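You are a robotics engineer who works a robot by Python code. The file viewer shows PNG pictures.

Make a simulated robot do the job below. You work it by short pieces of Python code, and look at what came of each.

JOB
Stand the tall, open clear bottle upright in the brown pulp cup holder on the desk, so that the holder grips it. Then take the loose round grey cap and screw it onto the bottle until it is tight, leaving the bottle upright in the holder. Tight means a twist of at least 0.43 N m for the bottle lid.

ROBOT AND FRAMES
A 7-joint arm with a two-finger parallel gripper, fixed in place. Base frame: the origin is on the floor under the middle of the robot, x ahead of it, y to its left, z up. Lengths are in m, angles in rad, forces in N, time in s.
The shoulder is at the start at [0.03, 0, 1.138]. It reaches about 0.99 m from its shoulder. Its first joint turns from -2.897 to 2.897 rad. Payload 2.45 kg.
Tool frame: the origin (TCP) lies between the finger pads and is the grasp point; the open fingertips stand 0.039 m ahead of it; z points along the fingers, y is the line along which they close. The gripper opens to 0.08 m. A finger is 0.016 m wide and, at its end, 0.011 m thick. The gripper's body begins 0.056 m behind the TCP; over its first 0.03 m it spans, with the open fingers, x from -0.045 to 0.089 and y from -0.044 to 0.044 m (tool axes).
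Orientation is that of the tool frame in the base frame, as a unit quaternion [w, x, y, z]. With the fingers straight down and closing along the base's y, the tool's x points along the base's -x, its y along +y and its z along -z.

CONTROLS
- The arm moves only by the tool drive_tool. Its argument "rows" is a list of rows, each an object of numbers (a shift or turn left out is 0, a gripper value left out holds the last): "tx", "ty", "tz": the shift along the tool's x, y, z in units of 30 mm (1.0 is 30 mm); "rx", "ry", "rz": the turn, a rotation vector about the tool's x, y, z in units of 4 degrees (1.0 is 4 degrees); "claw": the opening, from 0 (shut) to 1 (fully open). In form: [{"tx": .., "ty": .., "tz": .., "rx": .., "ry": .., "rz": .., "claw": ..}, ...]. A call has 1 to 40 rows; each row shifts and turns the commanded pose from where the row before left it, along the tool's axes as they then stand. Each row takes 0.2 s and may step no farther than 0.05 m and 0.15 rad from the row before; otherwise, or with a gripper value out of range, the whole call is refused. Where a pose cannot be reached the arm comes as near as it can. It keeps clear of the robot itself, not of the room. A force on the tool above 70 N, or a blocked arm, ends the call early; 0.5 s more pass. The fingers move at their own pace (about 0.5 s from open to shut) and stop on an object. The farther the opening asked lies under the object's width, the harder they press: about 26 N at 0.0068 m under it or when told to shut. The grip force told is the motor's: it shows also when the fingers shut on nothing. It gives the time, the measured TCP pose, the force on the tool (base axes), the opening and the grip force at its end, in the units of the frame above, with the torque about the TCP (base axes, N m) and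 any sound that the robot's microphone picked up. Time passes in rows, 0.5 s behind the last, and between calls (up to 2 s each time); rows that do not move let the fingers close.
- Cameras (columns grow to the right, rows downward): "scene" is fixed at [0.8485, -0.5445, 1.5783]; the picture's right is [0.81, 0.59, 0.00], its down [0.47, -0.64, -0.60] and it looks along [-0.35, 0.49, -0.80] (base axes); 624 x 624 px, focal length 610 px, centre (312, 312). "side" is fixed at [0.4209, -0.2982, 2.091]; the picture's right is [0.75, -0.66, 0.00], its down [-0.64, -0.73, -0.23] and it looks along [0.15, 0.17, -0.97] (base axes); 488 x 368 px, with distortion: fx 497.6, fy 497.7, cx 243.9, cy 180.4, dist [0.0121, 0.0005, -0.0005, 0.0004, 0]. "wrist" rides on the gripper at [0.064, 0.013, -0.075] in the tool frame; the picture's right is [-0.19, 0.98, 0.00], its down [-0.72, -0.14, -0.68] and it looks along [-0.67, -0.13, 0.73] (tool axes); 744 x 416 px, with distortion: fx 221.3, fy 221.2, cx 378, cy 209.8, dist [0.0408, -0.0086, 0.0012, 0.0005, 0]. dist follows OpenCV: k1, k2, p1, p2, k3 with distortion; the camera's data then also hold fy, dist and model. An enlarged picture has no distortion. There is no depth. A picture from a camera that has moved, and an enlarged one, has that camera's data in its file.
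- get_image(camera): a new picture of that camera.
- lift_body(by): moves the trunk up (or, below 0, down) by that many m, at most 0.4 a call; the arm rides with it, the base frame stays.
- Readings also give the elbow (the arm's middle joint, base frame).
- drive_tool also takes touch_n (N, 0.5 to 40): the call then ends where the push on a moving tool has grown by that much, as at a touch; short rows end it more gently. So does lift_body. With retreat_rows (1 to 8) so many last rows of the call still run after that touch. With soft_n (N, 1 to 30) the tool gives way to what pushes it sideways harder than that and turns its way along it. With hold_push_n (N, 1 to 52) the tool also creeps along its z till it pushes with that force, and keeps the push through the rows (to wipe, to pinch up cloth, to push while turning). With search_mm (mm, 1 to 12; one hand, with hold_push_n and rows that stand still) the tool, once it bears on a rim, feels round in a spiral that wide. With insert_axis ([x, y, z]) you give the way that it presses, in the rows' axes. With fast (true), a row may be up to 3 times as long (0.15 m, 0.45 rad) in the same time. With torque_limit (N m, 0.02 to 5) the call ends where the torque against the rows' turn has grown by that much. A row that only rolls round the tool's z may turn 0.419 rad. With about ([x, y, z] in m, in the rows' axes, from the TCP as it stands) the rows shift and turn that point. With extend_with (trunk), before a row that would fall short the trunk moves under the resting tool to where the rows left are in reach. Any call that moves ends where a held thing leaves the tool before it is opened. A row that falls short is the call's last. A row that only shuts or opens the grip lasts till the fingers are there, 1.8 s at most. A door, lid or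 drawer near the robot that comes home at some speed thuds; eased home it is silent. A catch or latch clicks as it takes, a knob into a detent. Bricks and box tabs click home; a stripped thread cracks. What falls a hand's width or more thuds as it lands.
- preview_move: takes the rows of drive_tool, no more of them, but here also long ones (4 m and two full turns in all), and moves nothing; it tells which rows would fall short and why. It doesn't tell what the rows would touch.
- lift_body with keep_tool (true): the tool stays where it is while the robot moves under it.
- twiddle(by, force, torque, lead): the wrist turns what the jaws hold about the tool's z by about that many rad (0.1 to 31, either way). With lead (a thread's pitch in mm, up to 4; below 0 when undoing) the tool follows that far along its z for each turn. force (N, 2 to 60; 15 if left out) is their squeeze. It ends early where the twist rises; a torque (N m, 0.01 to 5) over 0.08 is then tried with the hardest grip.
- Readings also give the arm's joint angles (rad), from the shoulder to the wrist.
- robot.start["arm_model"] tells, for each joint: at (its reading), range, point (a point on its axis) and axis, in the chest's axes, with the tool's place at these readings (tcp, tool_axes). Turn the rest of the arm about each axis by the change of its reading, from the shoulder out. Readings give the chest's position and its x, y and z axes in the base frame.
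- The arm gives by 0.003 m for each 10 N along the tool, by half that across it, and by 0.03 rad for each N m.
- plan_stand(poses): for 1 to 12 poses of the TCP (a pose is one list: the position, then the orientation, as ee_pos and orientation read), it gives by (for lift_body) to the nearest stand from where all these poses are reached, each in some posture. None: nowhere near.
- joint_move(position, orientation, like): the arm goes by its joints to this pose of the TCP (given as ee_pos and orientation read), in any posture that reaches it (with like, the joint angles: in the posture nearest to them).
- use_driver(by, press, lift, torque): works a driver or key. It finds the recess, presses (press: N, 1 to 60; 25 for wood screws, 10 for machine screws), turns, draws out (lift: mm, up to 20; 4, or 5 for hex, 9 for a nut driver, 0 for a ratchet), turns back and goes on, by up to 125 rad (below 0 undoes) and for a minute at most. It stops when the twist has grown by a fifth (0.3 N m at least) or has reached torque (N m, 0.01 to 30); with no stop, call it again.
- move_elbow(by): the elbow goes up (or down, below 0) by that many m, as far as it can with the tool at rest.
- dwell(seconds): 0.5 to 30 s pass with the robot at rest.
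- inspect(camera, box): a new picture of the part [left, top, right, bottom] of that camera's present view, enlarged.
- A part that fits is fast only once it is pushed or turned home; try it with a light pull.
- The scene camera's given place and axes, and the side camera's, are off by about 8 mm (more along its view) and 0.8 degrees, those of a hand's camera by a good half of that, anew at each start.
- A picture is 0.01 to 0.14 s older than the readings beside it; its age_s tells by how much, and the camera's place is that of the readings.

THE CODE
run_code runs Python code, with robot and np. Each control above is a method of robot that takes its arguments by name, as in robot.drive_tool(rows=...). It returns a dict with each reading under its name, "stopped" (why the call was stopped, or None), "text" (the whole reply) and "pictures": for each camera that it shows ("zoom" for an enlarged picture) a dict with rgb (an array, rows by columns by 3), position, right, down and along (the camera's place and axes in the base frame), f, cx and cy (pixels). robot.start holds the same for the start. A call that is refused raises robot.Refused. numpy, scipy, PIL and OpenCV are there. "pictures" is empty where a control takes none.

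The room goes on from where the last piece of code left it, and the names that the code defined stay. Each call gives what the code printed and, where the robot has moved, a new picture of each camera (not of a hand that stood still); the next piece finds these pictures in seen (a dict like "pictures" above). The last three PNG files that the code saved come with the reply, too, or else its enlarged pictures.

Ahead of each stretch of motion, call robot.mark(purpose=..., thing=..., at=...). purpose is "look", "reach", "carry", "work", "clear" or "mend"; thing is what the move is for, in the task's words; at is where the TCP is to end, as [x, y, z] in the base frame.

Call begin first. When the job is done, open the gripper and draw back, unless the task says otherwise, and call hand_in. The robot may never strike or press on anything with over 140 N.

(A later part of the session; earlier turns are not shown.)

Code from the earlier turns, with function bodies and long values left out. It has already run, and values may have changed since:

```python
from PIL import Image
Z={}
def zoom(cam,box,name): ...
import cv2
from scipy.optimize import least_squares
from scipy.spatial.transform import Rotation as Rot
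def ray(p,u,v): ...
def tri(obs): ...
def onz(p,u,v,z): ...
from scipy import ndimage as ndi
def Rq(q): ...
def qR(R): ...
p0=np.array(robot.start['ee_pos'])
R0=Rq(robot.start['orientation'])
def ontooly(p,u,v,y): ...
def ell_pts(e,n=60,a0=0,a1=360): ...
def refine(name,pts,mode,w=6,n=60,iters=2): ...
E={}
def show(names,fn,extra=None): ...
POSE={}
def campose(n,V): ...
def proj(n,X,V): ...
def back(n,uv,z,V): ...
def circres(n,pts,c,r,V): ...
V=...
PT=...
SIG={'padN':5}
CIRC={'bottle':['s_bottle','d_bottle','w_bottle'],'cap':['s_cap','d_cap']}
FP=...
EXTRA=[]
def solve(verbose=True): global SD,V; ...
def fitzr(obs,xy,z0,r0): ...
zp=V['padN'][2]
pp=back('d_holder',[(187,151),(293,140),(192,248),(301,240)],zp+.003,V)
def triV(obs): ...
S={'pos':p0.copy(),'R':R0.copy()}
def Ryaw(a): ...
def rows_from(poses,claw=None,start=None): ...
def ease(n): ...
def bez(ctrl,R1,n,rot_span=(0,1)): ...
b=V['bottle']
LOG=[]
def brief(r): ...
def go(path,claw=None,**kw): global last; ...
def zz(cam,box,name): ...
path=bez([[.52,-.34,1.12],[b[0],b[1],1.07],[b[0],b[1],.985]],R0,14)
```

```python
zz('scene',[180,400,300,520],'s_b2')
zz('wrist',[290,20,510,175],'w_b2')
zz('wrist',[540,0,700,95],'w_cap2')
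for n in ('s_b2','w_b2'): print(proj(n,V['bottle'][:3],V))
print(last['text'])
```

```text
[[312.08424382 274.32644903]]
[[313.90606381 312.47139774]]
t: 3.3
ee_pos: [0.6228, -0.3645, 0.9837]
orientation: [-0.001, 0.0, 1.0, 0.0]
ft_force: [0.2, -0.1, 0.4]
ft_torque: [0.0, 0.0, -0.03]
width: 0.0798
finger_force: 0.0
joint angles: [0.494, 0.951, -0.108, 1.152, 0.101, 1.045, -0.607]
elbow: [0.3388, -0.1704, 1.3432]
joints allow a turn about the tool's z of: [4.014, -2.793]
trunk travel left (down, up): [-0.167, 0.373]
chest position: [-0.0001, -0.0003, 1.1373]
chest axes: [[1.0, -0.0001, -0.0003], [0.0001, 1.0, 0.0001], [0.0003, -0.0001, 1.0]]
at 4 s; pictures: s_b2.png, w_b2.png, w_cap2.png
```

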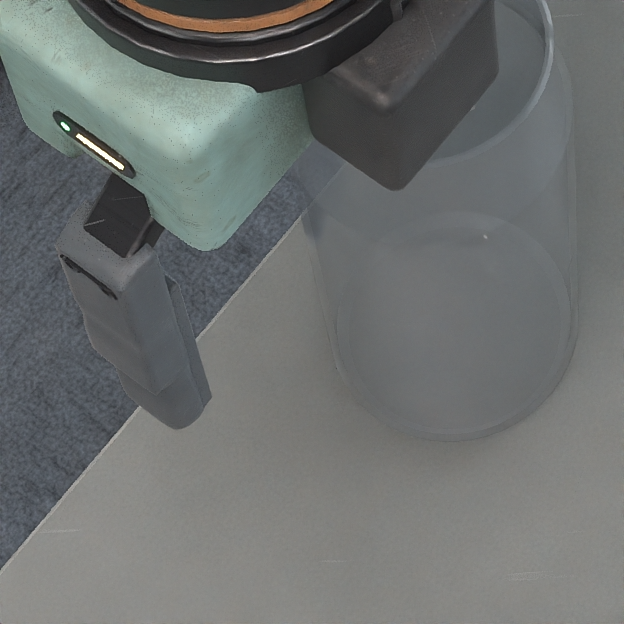

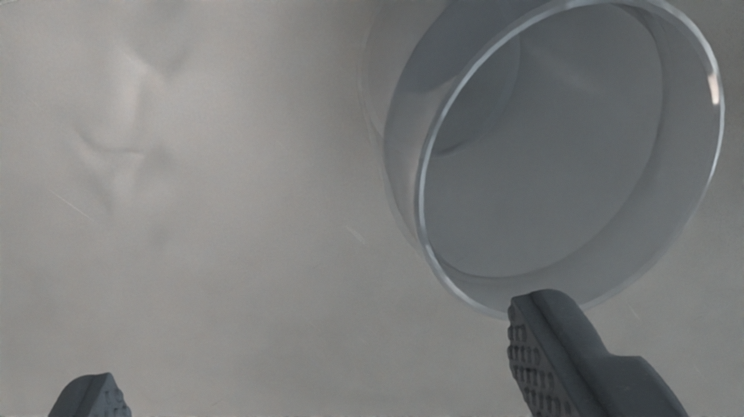

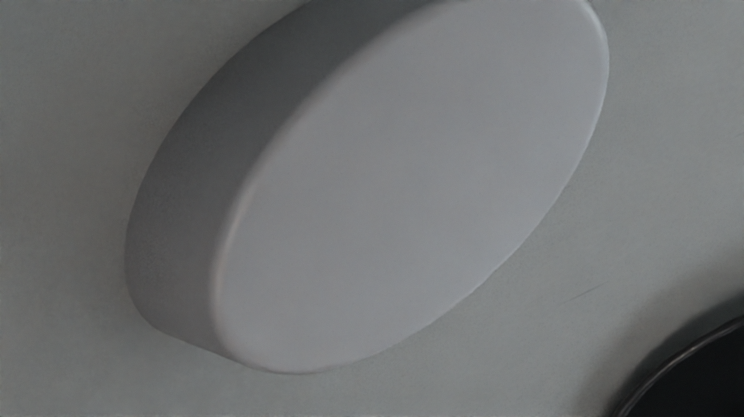

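```python
zz('scene',[205,390,325,510],'s_b3')
zz('wrist',[320,0,580,160],'w_b3')
r=robot.get_image(camera='scene');Image.fromarray(r['pictures']['scene']['rgb']).save('sc.png');print(r['text'])
```

```text
taken
at 4 s; pictures: s_b3.png, w_b3.png, sc.png
```

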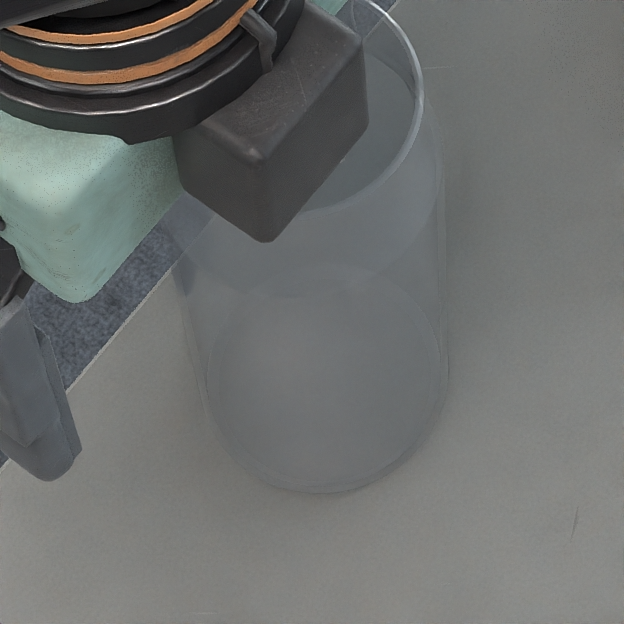

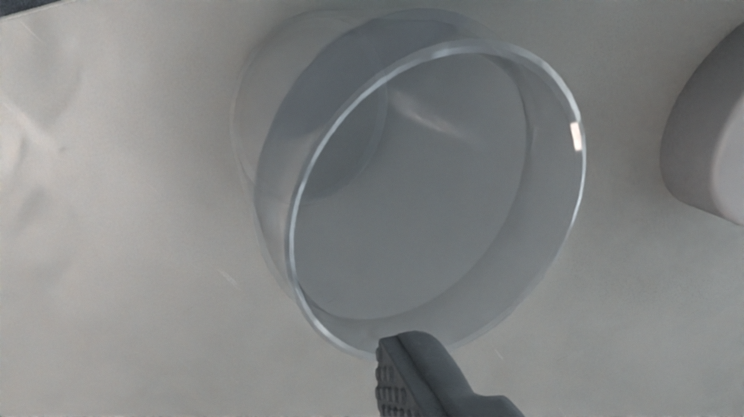

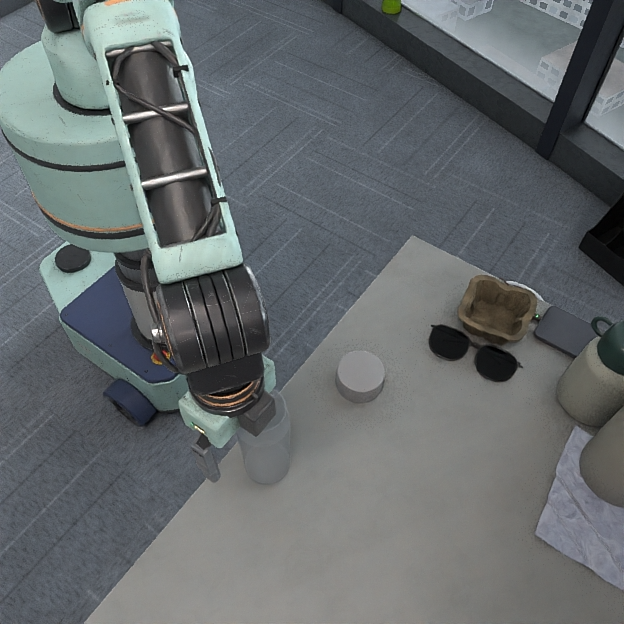

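```python
E['w_b3']=refine('w_b3',[(290,250),(305,180),(350,105),(420,57),(480,47),(550,72),(584,150),(570,235),(520,303),(465,341),(355,352),(308,315)],'ridge',4)
def refine_pts(name,pts,mode,ctr,w=4,dr=4):
    g=ndi.gaussian_filter(Z[name]['rgb'].astype(float).mean(2),1.0);out=[];s=np.arange(-w,w+.01,.25)
    for p in np.array(pts,float):
        nn=p-ctr;nn/=np.linalg.norm(nn)
        def f(o):
            q=p+(s+o)[:,None]*nn-0.5
            return ndi.map_coordinates(g,[q[:,1],q[:,0]],order=1,mode='nearest')
        sc={'ridge':lambda:2*f(0)-f(dr)-f(-dr),'fall':lambda:f(-1)-f(1),'rise':lambda:f(1)-f(-1),'abs':lambda:abs(f(1)-f(-1))}[mode]()
        out.append(p+s[np.argmax(sc)]*nn)
    return None,np.array(out)
E['s_b3']=refine_pts('s_b3',[(375,8),(400,35),(415,65),(420,100),(412,135),(392,168),(360,195),(325,208)],'ridge',np.array([285,90]))
E['w_cap2']=refine_pts('w_cap2',[(609,55),(598,125),(565,190),(520,247),(460,300),(390,347),(300,373),(240,362),(216,310),(228,220),(270,148),(335,72),(400,20)],'fall',np.array([410,180]))
V['bottle2']=np.array([.615,-.305,.919,.03])
CIRC['bottle2']=['w_b3','s_b3'];CIRC['cap'].append('w_cap2')
EXTRA.append(lambda W:(W['bottle2'][2:]-W['bottle'][2:])/.0001)
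solve()
show(['w_b3','s_b3','w_cap2'],'o1.png')
zz('wrist',[620,50,744,190],'w_gl2');zz('wrist',[460,200,640,300],'w_cl2');
```

```text
cam_s [-0.0013  0.0013 -0.0057 -0.0173  0.0106  0.0047] [0.0027 0.002  0.0018 0.0025 0.0033 0.0018]
cam_d [-0.0002 -0.0047  0.0078  0.0013  0.0057 -0.0023] [0.0035 0.0037 0.0028 0.0029 0.0028 0.0027]
cam_w [-0.0002  0.0017  0.0016  0.0098 -0.0021  0.0043] [0.0002 0.0007 0.0011 0.0012 0.0014 0.0023]
bottle [ 0.6218 -0.366   0.9177  0.0301] [0.0007 0.0004 0.0015 0.0001]
cap [ 0.6404 -0.1212  0.783   0.0362] [0.0007 0.0008 0.0016 0.0001]
pad [ 0.0071  0.0381 -0.0217  0.0405] [0.0002 0.0009 0.0011 0.0003]
corner [0.5513 0.198  0.7495] [0.0013 0.0017 0.0026]
cloth1 [ 0.956  -0.1813  0.7554] [0.0014 0.0011 0.0023]
cloth2 [0.9411 0.0019 0.7554] [0.0014 0.0013 0.0024]
padN [0.7518 0.1383 0.7747] [0.0016 0.0024 0.0034]
bottle2 [ 0.6063 -0.3074  0.9177  0.0301] [0.0006 0.0003 0.0014 0.0001]
{'priors': 2.4, 'priord': 1.5, 'priorw': 2.3, 'corners_area': 0.1, 'cornerd_corner': 0.1, 'cornerw_corner': 0.0, 'cloth1s_cloth': 0.1, 'cloth1d_cloth': 0.1, 'cloth1w_cloth': 0.3, 'cloth2s_cloth': 0.1, 'cloth2d_cloth': 0.6, 'cloth2w_cloth': 0.3, 'padNs_holder': 0.0, 'padNd_holder': 0.2, 'padNw_holder': 0.2, 'bottles_bottle': 1.3, 'bottled_bottle': 1.3, 'bottlew_bottle': 1.0, 'caps_cap': 1.6, 'capd_cap': 1.2, 'capw_cap2': 3.5, 'bottle2w_b3': 3.3, 'bottle2s_b3': 2.0, 'fp0w_fl': 0.7, 'fp1w_fl': 0.5, 'fp2w_fl': 0.2, 'fp3w_fl': 0.4, 'fp4w_fr': 0.8, 'fp5w_fr': 1.1, 'fp6w_fr': 0.5, 'fp7w_fr': 0.9, 'fp8s_hand': 0.5, 'fp9s_hand': 0.3, 'pad': 0.9, 'x0': 0.1}
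at 4 s; pictures: w_gl2.png, w_cl2.png
```

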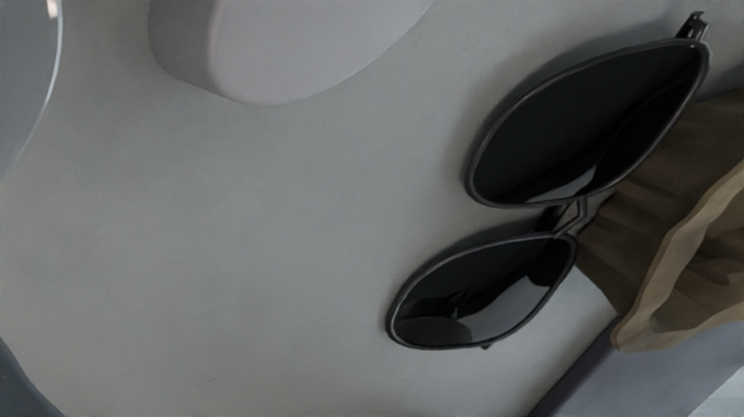

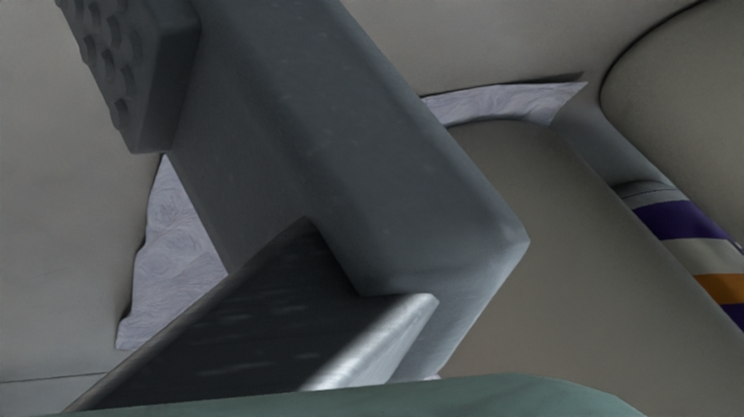

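```python
PT['cloth2'].append(('w_cl2',588,82));solve(False)
b=V['bottle2'];print(b)
robot.mark(purpose='reach',thing='tall open clear bottle',at=[float(b[0]),float(b[1]),.890])
r=go(bez([[b[0],b[1],.985],[b[0],b[1],.970]],R0,6),1.0)
zz('wrist',[270,20,510,200],'w_b4')
def circ(c,r,n=72):
    t=np.linspace(0,2*np.pi,n,endpoint=False);return np.array(c[:3])+r*np.c_[np.cos(t),np.sin(t),0*t]
def overlay(n,Xs,fn=None):
    im=Z[n]['rgb'].copy()
    for X,col in zip(Xs,[(255,0,0),(0,255,0),(0,120,255),(255,255,0),(255,0,255)]):
        for p in proj(n,X,V): cv2.circle(im,(int(p[0]),int(p[1])),1,col,-1)
    Image.fromarray(im).save(fn or n+'.png')
overlay('w_b4',[circ(b,b[3])])
```

```text
[ 0.60618261 -0.30744601  0.9177272   0.03012396]
{'stopped': None, 't': 5.2, 'ee_pos': [0.606, -0.3091, 0.9678], 'orientation': [0.0, 0.0, 1.0, 0.0], 'ft_force': [-0.6, 0.5, 0.4], 'ft_torque': [0.0, -0.01, 0.02], 'width': 0.0798, 'finger_force': 0.0, 'joint angles': [0.426, 0.864, -0.105, 1.372, 0.101, 0.911, -0.557], "joints allow a turn about the tool's z of": [4.014, -3.142], 'trunk travel left (down, up)': [-0.167, 0.373], 'chest position': [-0.0001, -0.0002, 1.1373]}
at 5 s; pictures: scene, wrist, side, w_b4.png
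```

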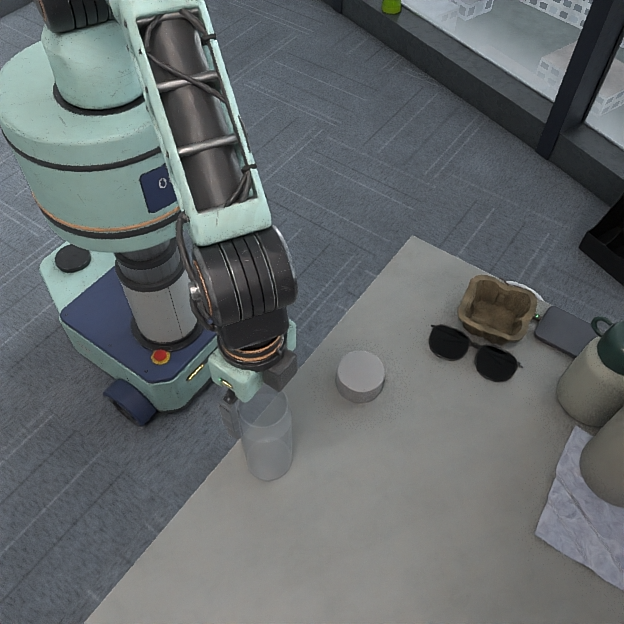

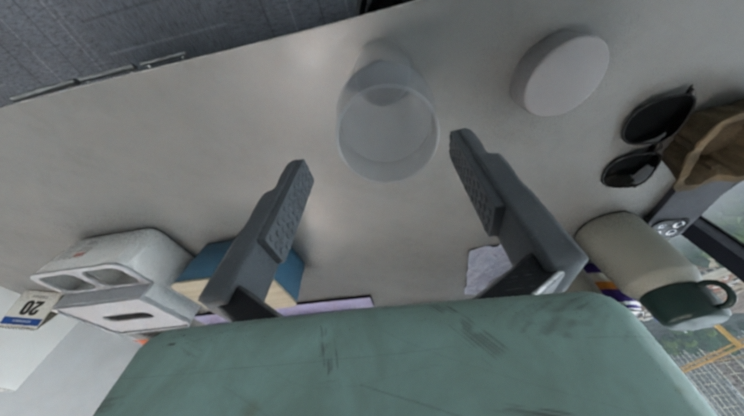

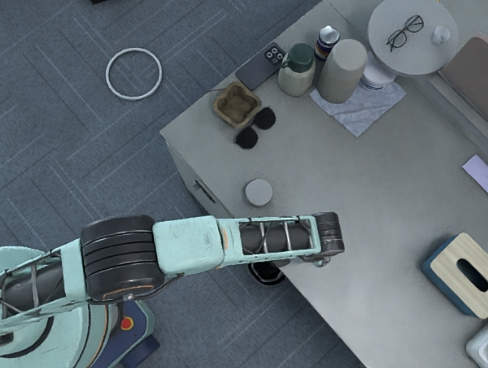

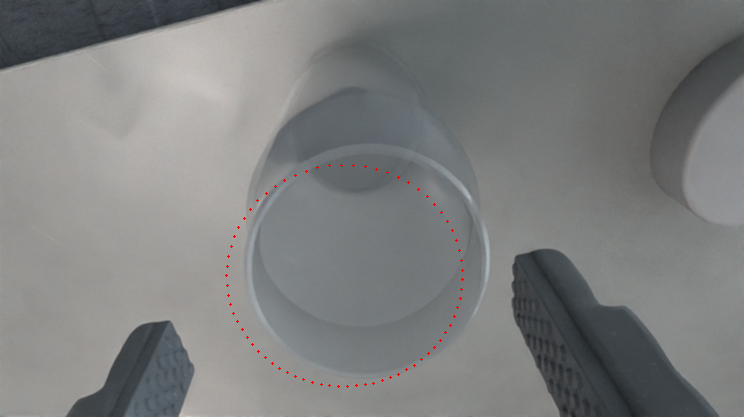

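```python
zz('scene',[205,375,325,495],'s_b5a')
last=robot.dwell(seconds=0.5);brief(last)
zz('scene',[205,375,325,495],'s_b5');zz('wrist',[270,20,510,200],'w_b5');zz('wrist',[490,15,640,125],'w_cap5')
print(np.abs(Z['s_b5a']['rgb'].astype(float)-Z['s_b5']['rgb']).mean())
Image.fromarray(np.hstack([Z['s_b5a']['rgb'],Z['s_b5']['rgb']])).save('o1.png')
```

```text
{'stopped': None, 't': 5.7, 'ee_pos': [0.6059, -0.3094, 0.9678], 'orientation': [0.0, 0.0, 1.0, 0.0], 'ft_force': [0.4, 0.1, 0.8], 'mean force': [0.2, 0.28, -0.19], 'ft_torque': [-0.02, 0.03, 0.03], 'width': 0.0798, 'finger_force': 0.1, 'joint angles': [0.426, 0.866, -0.105, 1.372, 0.101, 0.911, -0.557], 'trunk travel left (down, up)': [-0.167, 0.373], 'chest position': [-0.0001, -0.0003, 1.1373]}
1.5357974468551392
at 6 s; pictures: scene, wrist, side, w_b5.png, w_cap5.png, o1.png
```

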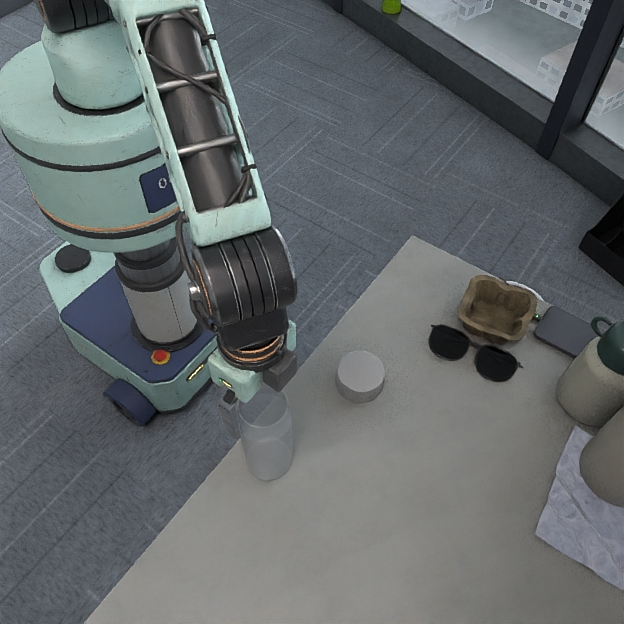

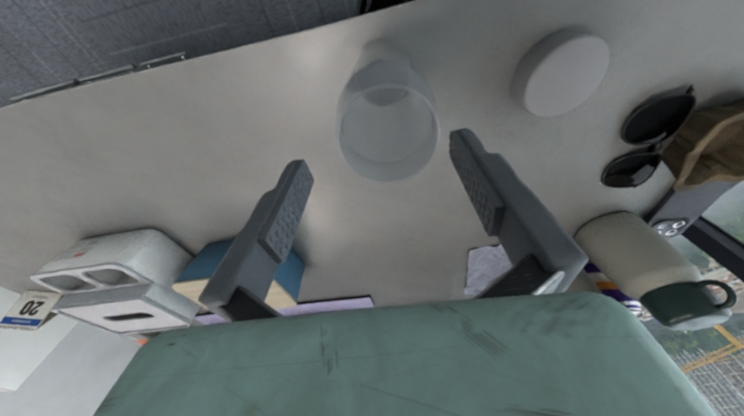

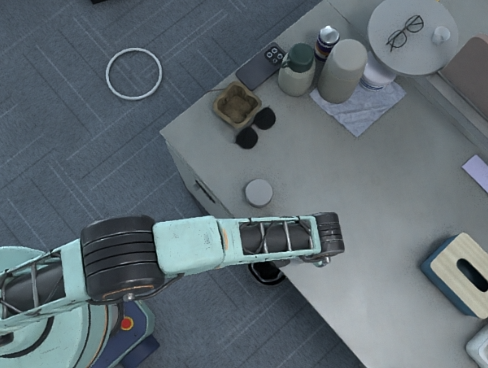

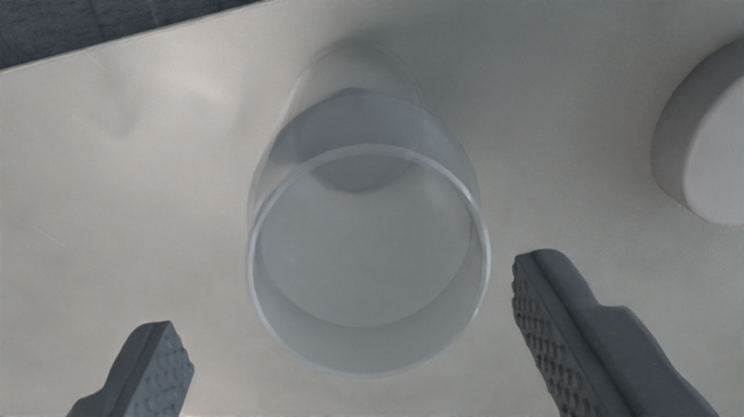

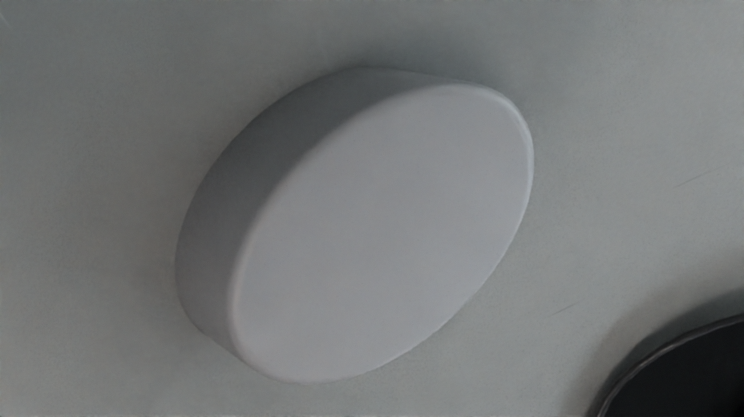

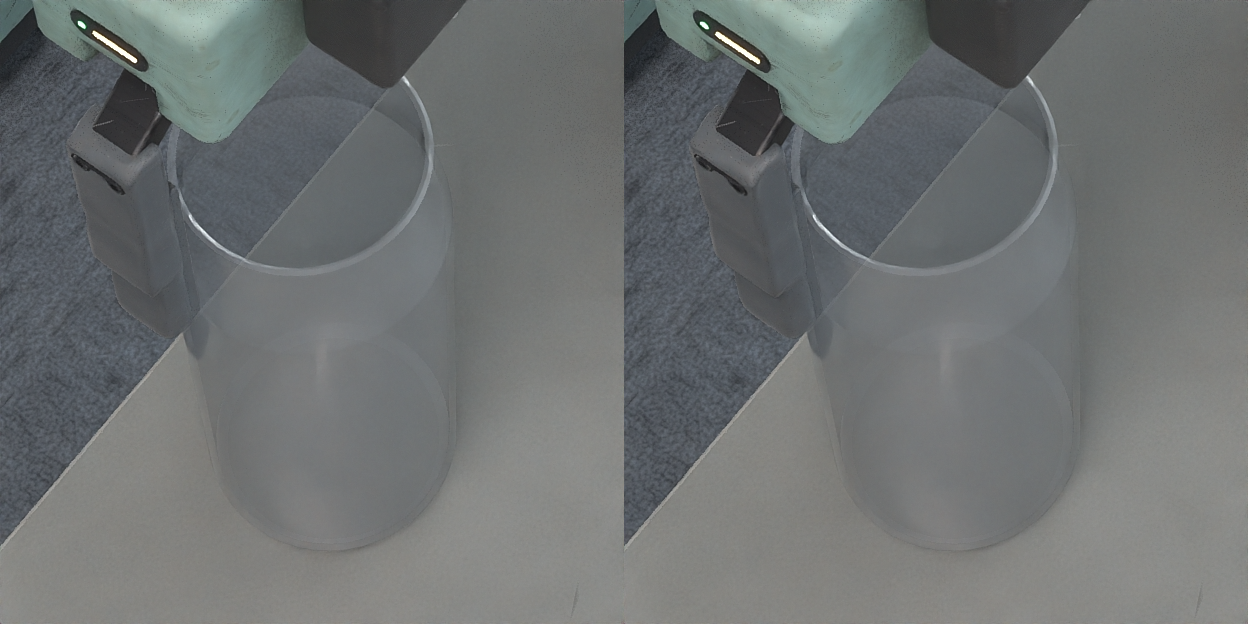

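```python
E['w_b5']=refine('w_b5',[(250,265),(275,190),(365,147),(450,177),(487,255),(455,338),(370,376),(285,345)],'ridge',4)
E['s_b5']=refine_pts('s_b5',[(410,88),(426,122),(429,165),(412,210),(380,245),(335,267),(285,272),(235,259),(200,232),(178,192),(172,150)],'ridge',np.array([300,150]))
E['w_cap5']=refine('w_cap5',[(534,160),(510,240),(450,315),(380,364),(300,382),(243,360),(228,300),(260,215),(330,135),(450,84),(510,102)],'fall',4)
CIRC.pop('bottle2');V['bottle3']=V.pop('bottle2');CIRC['bottle3']=['w_b5','s_b5'];CIRC['cap'].append('w_cap5')
EXTRA[:]=[lambda W:(W['bottle3'][2:]-W['bottle'][2:])/.0001]
solve()
print(Z['w_b5']['position'],Z['w_b5']['along'],Z['w_b3']['position'],Z['w_b3']['along'],S)
```

```text
cam_s [-0.0047  0.0014 -0.0065 -0.0169  0.0153  0.0055] [0.0025 0.0022 0.0017 0.0025 0.0029 0.0015]
cam_d [-0.0003 -0.0021  0.0059  0.0043  0.0056  0.0009] [0.0034 0.0037 0.0025 0.0028 0.0027 0.0024]
cam_w [-0.0003  0.0017  0.0022  0.0115 -0.0009  0.0068] [0.0002 0.0007 0.0011 0.001  0.001  0.0019]
bottle [ 0.6213 -0.3657  0.9169  0.0302] [0.0007 0.0003 0.0013 0.0001]
cap [ 0.6411 -0.1201  0.7825  0.0363] [0.0006 0.0005 0.0015 0.0001]
pad [ 0.007   0.038  -0.0214  0.0404] [0.0002 0.0009 0.0011 0.0003]
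corner [0.5528 0.2007 0.7483] [0.0011 0.0015 0.0023]
cloth1 [ 0.9574 -0.1807  0.7537] [0.0013 0.0009 0.002 ]
cloth2 [0.9434 0.0031 0.7536] [0.0012 0.001  0.0019]
padN [0.7536 0.1401 0.774 ] [0.0015 0.0023 0.0033]
bottle3 [ 0.6044 -0.3009  0.9169  0.0302] [0.0005 0.0002 0.0013 0.0001]
{'priors': 2.9, 'priord': 1.2, 'priorw': 2.8, 'corners_area': 0.2, 'cornerd_corner': 0.1, 'cornerw_corner': 0.1, 'cloth1s_cloth': 0.4, 'cloth1d_cloth': 0.3, 'cloth1w_cloth': 0.4, 'cloth2s_cloth': 0.9, 'cloth2d_cloth': 0.3, 'cloth2w_cloth': 0.2, 'cloth2w_cl2': 0.8, 'padNs_holder': 0.2, 'padNd_holder': 0.3, 'padNw_holder': 0.2, 'bottles_bottle': 1.2, 'bottled_bottle': 1.2, 'bottlew_bottle': 1.2, 'caps_cap': 1.8, 'capd_cap': 1.2, 'capw_cap2': 3.8, 'capw_cap5': 3.0, 'bottle3w_b5': 2.4, 'bottle3s_b5': 1.4, 'fp0w_fl': 0.4, 'fp1w_fl': 0.9, 'fp2w_fl': 0.3, 'fp3w_fl': 0.2, 'fp4w_fr': 0.9, 'fp5w_fr': 1.1, 'fp6w_fr': 0.0, 'fp7w_fr': 1.4, 'fp8s_hand': 0.9, 'fp9s_hand': 0.8, 'pad': 0.7, 'x0': 0.1}
[ 0.542  -0.2947  1.0436] [ 0.6681 -0.1329 -0.7321] [ 0.5584 -0.3518  1.059 ] [ 0.6676 -0.1331 -0.7325] {'pos': array([ 0.60618261, -0.30744601,  0.97      ]), 'R': array([[-1.,  0.,  0.],
       [ 0.,  1.,  0.],
       [ 0.,  0., -1.]])}
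at 6 s; pictures: none, as the robot has not moved
```

```python
b=V['bottle3'].copy()
def sync(): S['pos']=np.array(last['ee_pos'])
sync()
robot.mark(purpose='reach',thing='tall open clear bottle',at=[float(b[0]),float(b[1]),.890])
r=go(bez([[b[0],b[1],.963],[b[0],b[1],.95],[b[0],b[1],.890]],R0,8),1.0)
err=np.array([b[0],b[1],.890])-r['ee_pos'];print(err)
if not r['stopped'] and np.linalg.norm(r['ft_force'])<3 and np.abs(err[:2]).max()<.003:
    tgt=S['pos']+[err[0],err[1],0]
    r=go([(tgt,R0)]*4,[.93,.85,.7,0.0])
```

```text
{'stopped': None, 't': 7.6, 'ee_pos': [0.6053, -0.2994, 0.8926], 'orientation': [0.0, 0.0, 1.0, 0.0], 'ft_force': [0.4, -0.2, -0.2], 'ft_torque': [-0.02, 0.01, -0.01], 'width': 0.0798, 'finger_force': 0.0, 'joint angles': [0.422, 0.974, -0.093, 1.393, 0.108, 0.782, -0.552], "joints allow a turn about the tool's z of": [4.189, -3.142], 'trunk travel left (down, up)': [-0.167, 0.373], 'chest position': [-0.0001, -0.0002, 1.1373]}
[-0.00088555 -0.00146076 -0.0026    ]
{'stopped': None, 't': 8.8, 'ee_pos': [0.6041, -0.3009, 0.8912], 'orientation': [-0.001, 0.0, 1.0, 0.001], 'ft_force': [-0.1, -0.2, 1.2], 'mean force': [-0.37, -0.07, 0.73], 'ft_torque': [0.02, 0.02, 0.02], 'width': 0.0695, 'finger_force': 25.1, 'joint angles': [0.426, 0.974, -0.091, 1.393, 0.108, 0.784, -0.553], "joints allow a turn about the tool's z of": [4.189, -3.142], 'trunk travel left (down, up)': [-0.167, 0.373], 'chest position': [-0.0002, -0.0002, 1.1373]}
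at 9 s; pictures: scene, wrist, side
```

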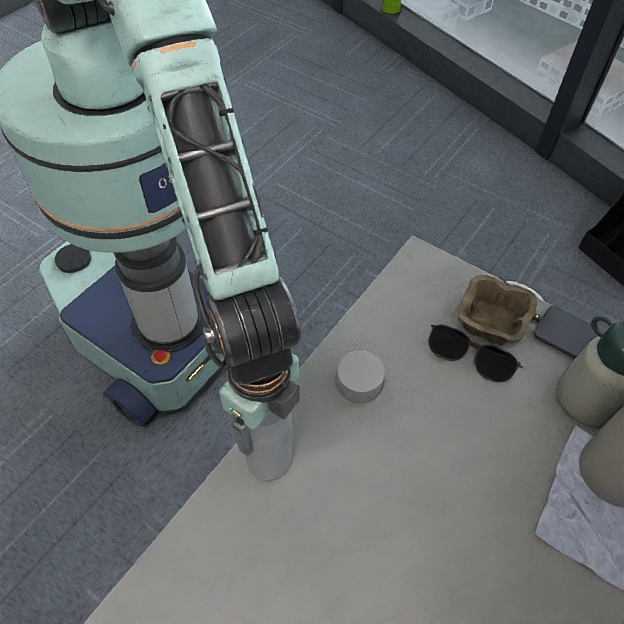

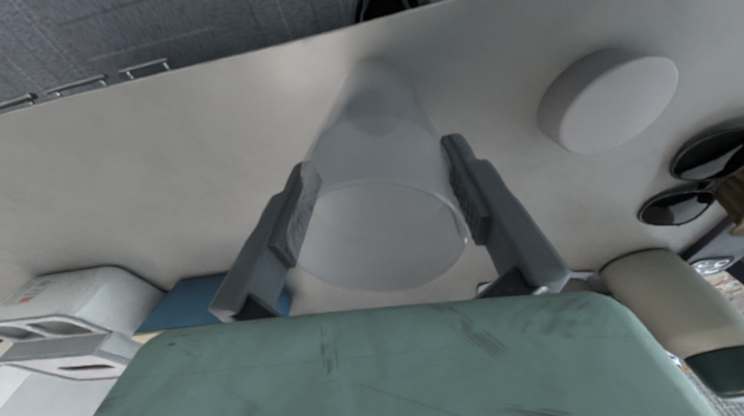

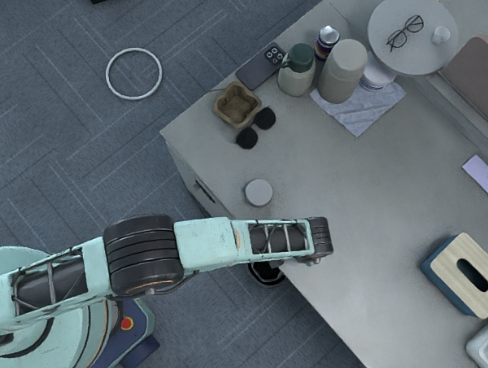

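```python
S['pos']=np.array([0.6040,-0.3007,0.8917])
GRASP=np.array(last['ee_pos'])
zz('wrist',[230,40,530,310],'w_b6');overlay('w_b6',[circ(b,b[3]),circ([b[0],b[1],.882],.035),circ([b[0],b[1],.751],.034)])
zz('side',[206,80,268,128],'d_h2');zz('scene',[455,265,541,351],'s_h2')
Image.fromarray(cv2.resize(cv2.convertScaleAbs(Z['d_h2']['rgb'],alpha=2.0),None,fx=2,fy=2,interpolation=cv2.INTER_CUBIC)).save('d_h2.png')
Image.fromarray(cv2.resize(cv2.convertScaleAbs(Z['s_h2']['rgb'],alpha=2.0),None,fx=1.5,fy=1.5,interpolation=cv2.INTER_CUBIC)).save('s_h2.png')
```

```text
at 9 s; pictures: w_b6.png, d_h2.png, s_h2.png
```

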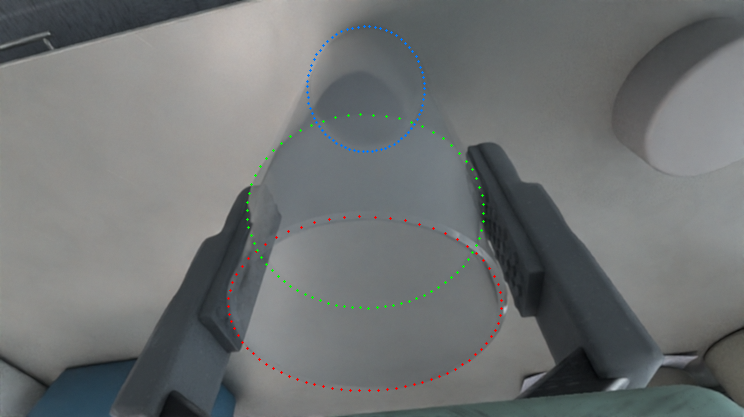

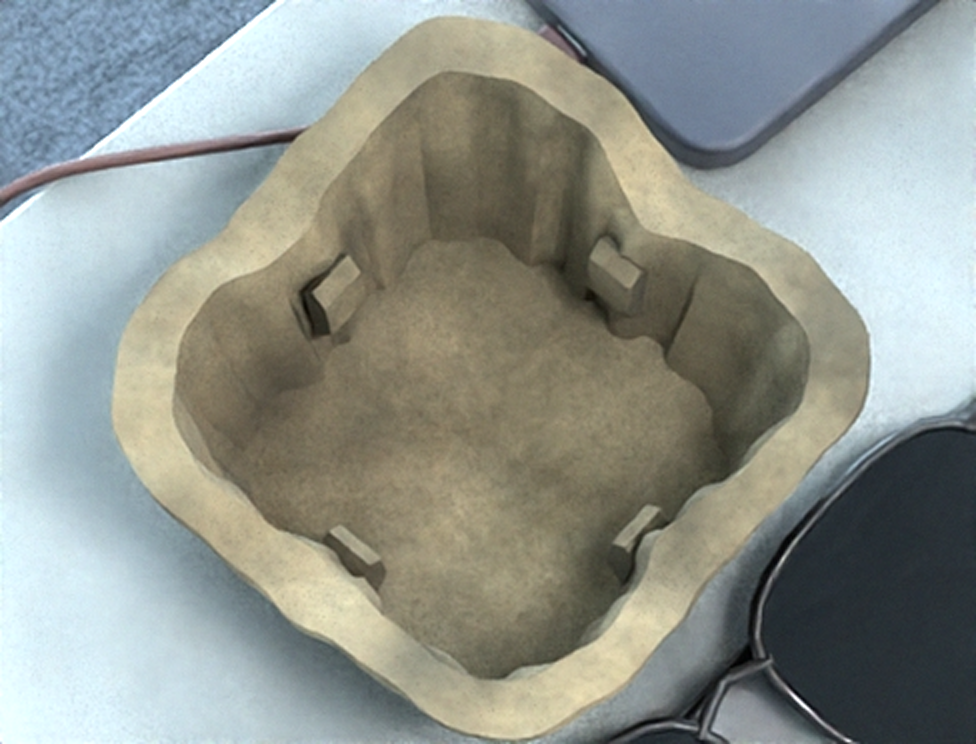

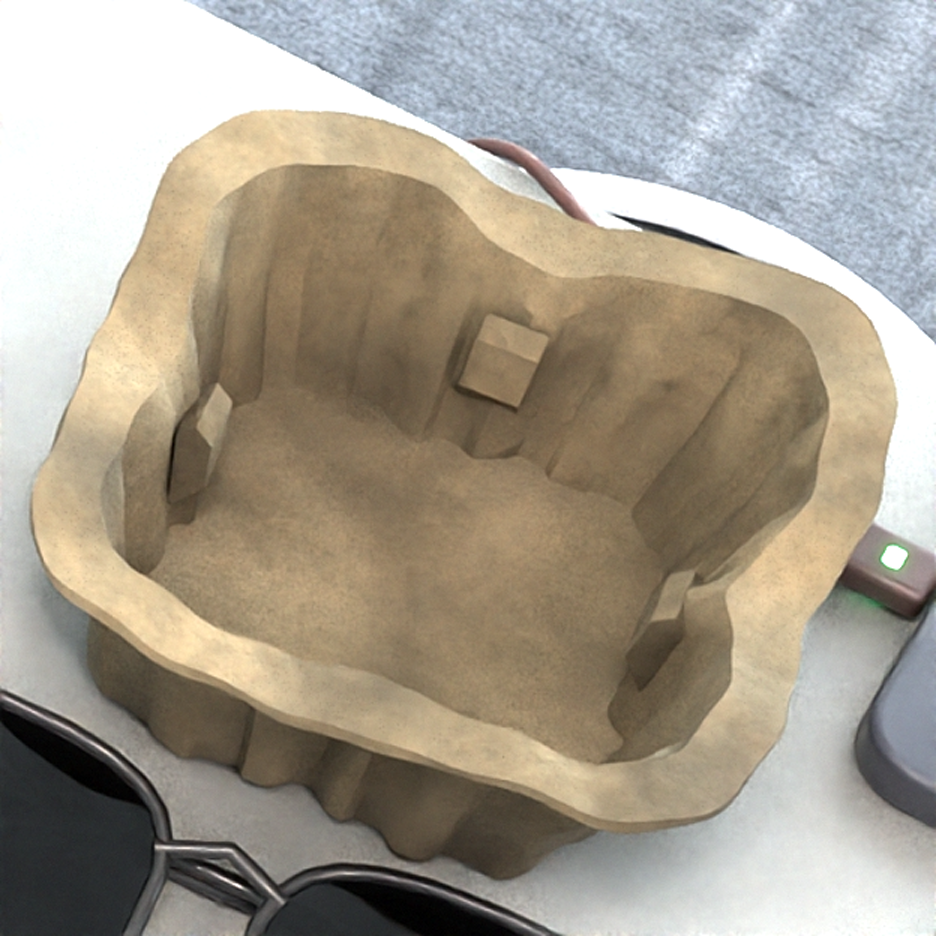

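```python
PT.pop('padN');V.pop('padN')
PT['pN']=[('d_h2',329.5/2,273/2),('s_h2',518.5/1.5,325/1.5)]
PT['pE']=[('d_h2',625/2,255/2),('s_h2',685.5/1.5,594.5/1.5)]
PT['pW']=[('d_h2',349/2,548/2),('s_h2',207.5/1.5,405/1.5)]
E['w_b6']=refine('w_b6',proj('w_b6',circ(b,b[3],12),V)+[3,1],'ridge',4)
zz('wrist',[520,35,700,165],'w_cap6')
c=V['cap'];E['w_cap6']=refine('w_cap6',proj('w_cap6',circ(c,c[3],12),V),'fall',6)
CIRC['cap'].append('w_cap6')
solve()
zp=np.mean([V[k][2] for k in ('pN','pE','pW')]);pS=back('d_h2',[643.5/2,528.5/2],zp,V)[0];print(pS)
H=(V['pN']+V['pE']+V['pW']+pS)/4;print(H,(V['pE']+V['pW'])/2,(V['pN']+pS)/2)
show(['w_b6','w_cap6'],'o1.png')
s=least_squares(lambda x:circres('w_b6',E['w_b6'][1],x,V['bottle'][3],V),b[:3],x_scale=.001,loss='soft_l1');print(s.x-GRASP)
path=bez([[.604,-.3007,1.03],[.62,-.27,1.01],[H[0]-.01,H[1]-.03,1.01],[H[0],H[1],1.0],[H[0],H[1],.962]],R0,20)
print(np.array([p for p,_ in path]).round(3))
print(robot.preview_move(rows=rows_from(path))['text'])
```

```text
cam_s [-0.0048  0.0057 -0.0069 -0.0108  0.0158  0.0051] [0.0024 0.002  0.0017 0.0023 0.0028 0.0015]
cam_d [ 0.0015 -0.0023  0.0046  0.0046  0.0037  0.0015] [0.0034 0.0037 0.0024 0.0028 0.0026 0.0023]
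cam_w [-0.0006  0.002   0.0022  0.0136  0.0014  0.0099] [0.0002 0.0007 0.0011 0.0008 0.0008 0.0012]
bottle [ 0.6213 -0.3653  0.9164  0.0302] [0.0007 0.0003 0.0013 0.0001]
cap [ 0.6408 -0.1194  0.7837  0.0363] [0.0006 0.0005 0.0013 0.0001]
pad [ 0.007   0.0379 -0.0216  0.0403] [0.0002 0.0009 0.0011 0.0003]
corner [0.5523 0.2014 0.7509] [0.001  0.0013 0.0019]
cloth1 [ 0.9569 -0.1798  0.7537] [0.0013 0.0008 0.0019]
cloth2 [0.9429 0.0037 0.7547] [0.0012 0.0009 0.0017]
bottle3 [ 0.6046 -0.3006  0.9164  0.0302] [0.0005 0.0002 0.0013 0.0001]
pN [0.753  0.1417 0.7844] [0.001  0.0012 0.0019]
pE [0.7949 0.1088 0.7853] [0.001  0.0012 0.0019]
pW [0.7213 0.0998 0.7845] [0.0009 0.0011 0.0018]
{'priors': 2.8, 'priord': 1.0, 'priorw': 3.5, 'corners_area': 0.6, 'cornerd_corner': 0.3, 'cornerw_corner': 0.2, 'cloth1s_cloth': 0.4, 'cloth1d_cloth': 0.6, 'cloth1w_cloth': 0.5, 'cloth2s_cloth': 1.0, 'cloth2d_cloth': 0.4, 'cloth2w_cloth': 0.3, 'cloth2w_cl2': 1.1, 'pNd_h2': 0.1, 'pNs_h2': 0.1, 'pEd_h2': 0.3, 'pEs_h2': 0.2, 'pWd_h2': 0.2, 'pWs_h2': 0.1, 'bottles_bottle': 1.5, 'bottled_bottle': 1.2, 'bottlew_bottle': 1.9, 'caps_cap': 2.1, 'capd_cap': 1.3, 'capw_cap2': 3.7, 'capw_cap5': 4.4, 'capw_cap6': 6.3, 'bottle3w_b5': 2.9, 'bottle3s_b5': 1.5, 'fp0w_fl': 0.3, 'fp1w_fl': 1.2, 'fp2w_fl': 0.8, 'fp3w_fl': 0.4, 'fp4w_fr': 1.4, 'fp5w_fr': 1.2, 'fp6w_fr': 0.5, 'fp7w_fr': 1.7, 'fp8s_hand': 0.7, 'fp9s_hand': 0.8, 'pad': 0.6, 'x0': 0.6}
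[0.76302437 0.06768401 0.78471298]
[0.75803476 0.10447316 0.78471298] [0.75806986 0.1042771  0.78485807] [0.75799967 0.10466921 0.78456788]
[-0.00085486  0.00073012  0.02729648]
[[ 0.604 -0.301  0.895]
 [ 0.604 -0.301  0.906]
 [ 0.605 -0.3    0.923]
 [ 0.606 -0.296  0.945]
 [ 0.611 -0.284  0.969]
 [ 0.621 -0.26   0.987]
 [ 0.632 -0.23   0.997]
 [ 0.646 -0.196  1.002]
 [ 0.659 -0.161  1.005]
 [ 0.673 -0.124  1.006]
 [ 0.687 -0.088  1.006]
 [ 0.7   -0.052  1.005]
 [ 0.713 -0.018  1.003]
 [ 0.725  0.014  1.001]
 [ 0.736  0.043  0.997]
 [ 0.745  0.068  0.993]
 [ 0.752  0.088  0.986]
 [ 0.757  0.101  0.976]
 [ 0.758  0.104  0.966]
 [ 0.758  0.104  0.962]]
every row is in reach
at 9 s; pictures: scene, wrist, side, w_cap6.png, o1.png
```

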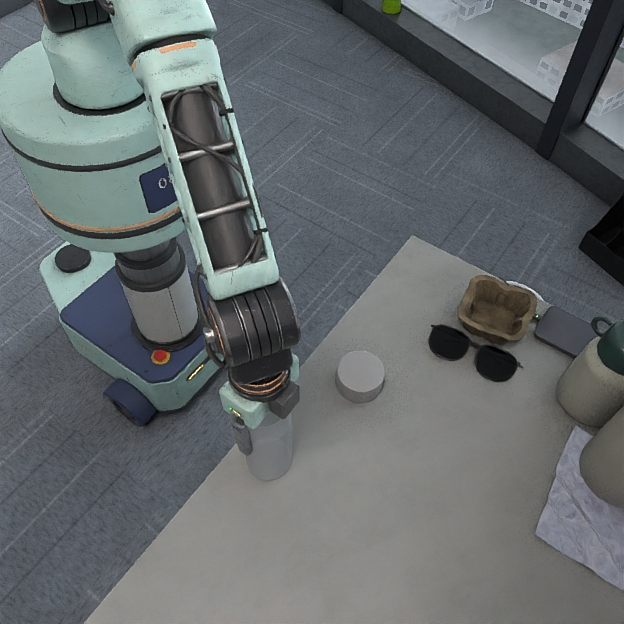

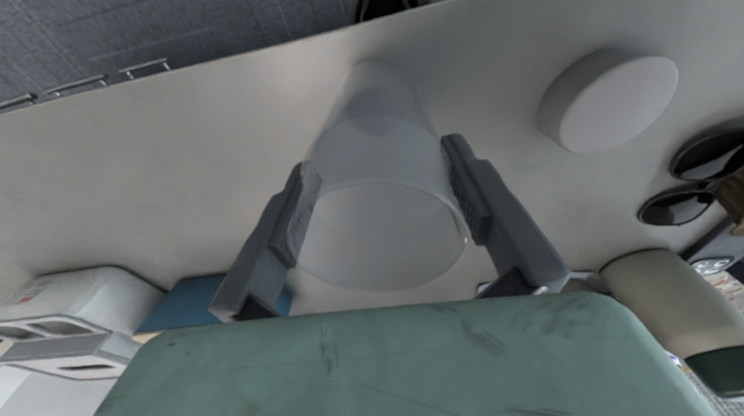

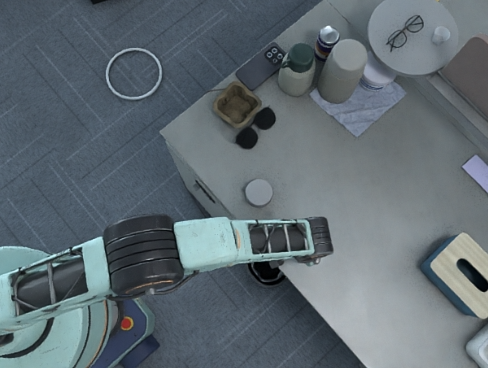

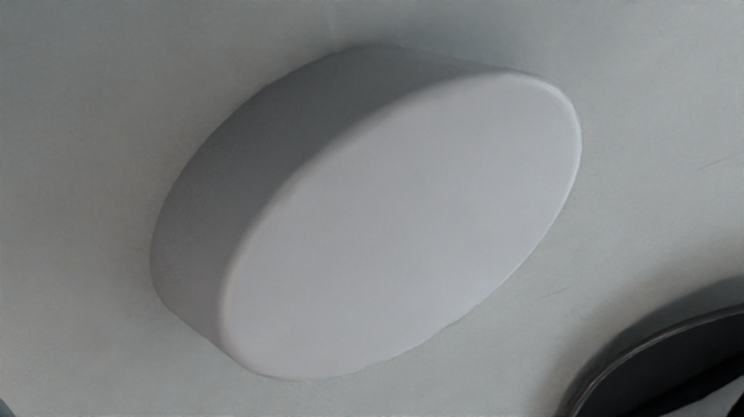

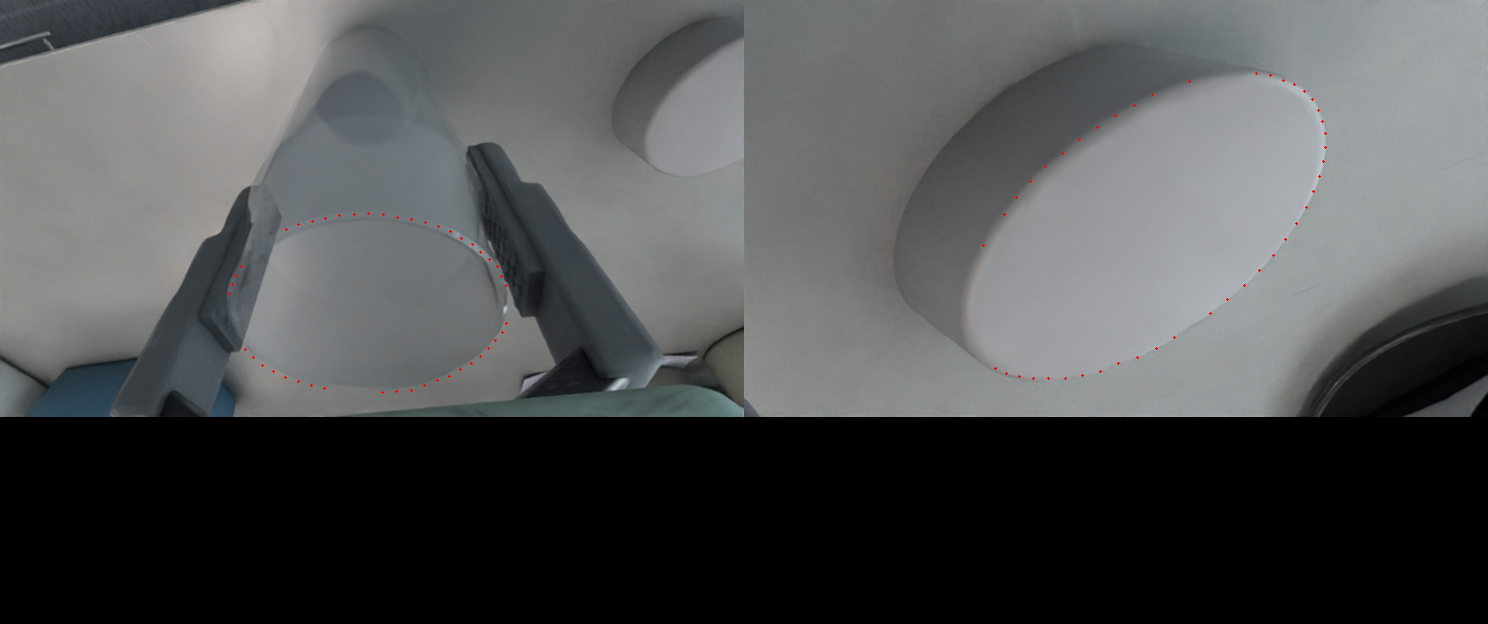

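```python
robot.mark(purpose='carry',thing='tall open clear bottle',at=[float(H[0]),float(H[1]),.895])
r=go(path)
zz('scene',[440,235,570,365],'s_h3');zz('wrist',[280,10,490,180],'w_h3');zz('side',[190,55,300,138],'d_h3')
```

```text
{'stopped': None, 't': 13.2, 'ee_pos': [0.7584, 0.1037, 0.9619], 'orientation': [-0.001, 0.0, 1.0, 0.0], 'ft_force': [0.1, 0.7, -0.5], 'ft_torque': [0.04, 0.0, 0.0], 'width': 0.0695, 'finger_force': 25.9, 'joint angles': [-0.176, 1.1, -0.082, 0.904, 0.082, 1.14, 0.106], "joints allow a turn about the tool's z of": [3.142, -3.491], 'trunk travel left (down, up)': [-0.167, 0.373], 'chest position': [-0.0, -0.0001, 1.1373]}
at 13 s; pictures: scene, wrist, side, s_h3.png, w_h3.png, d_h3.png
```

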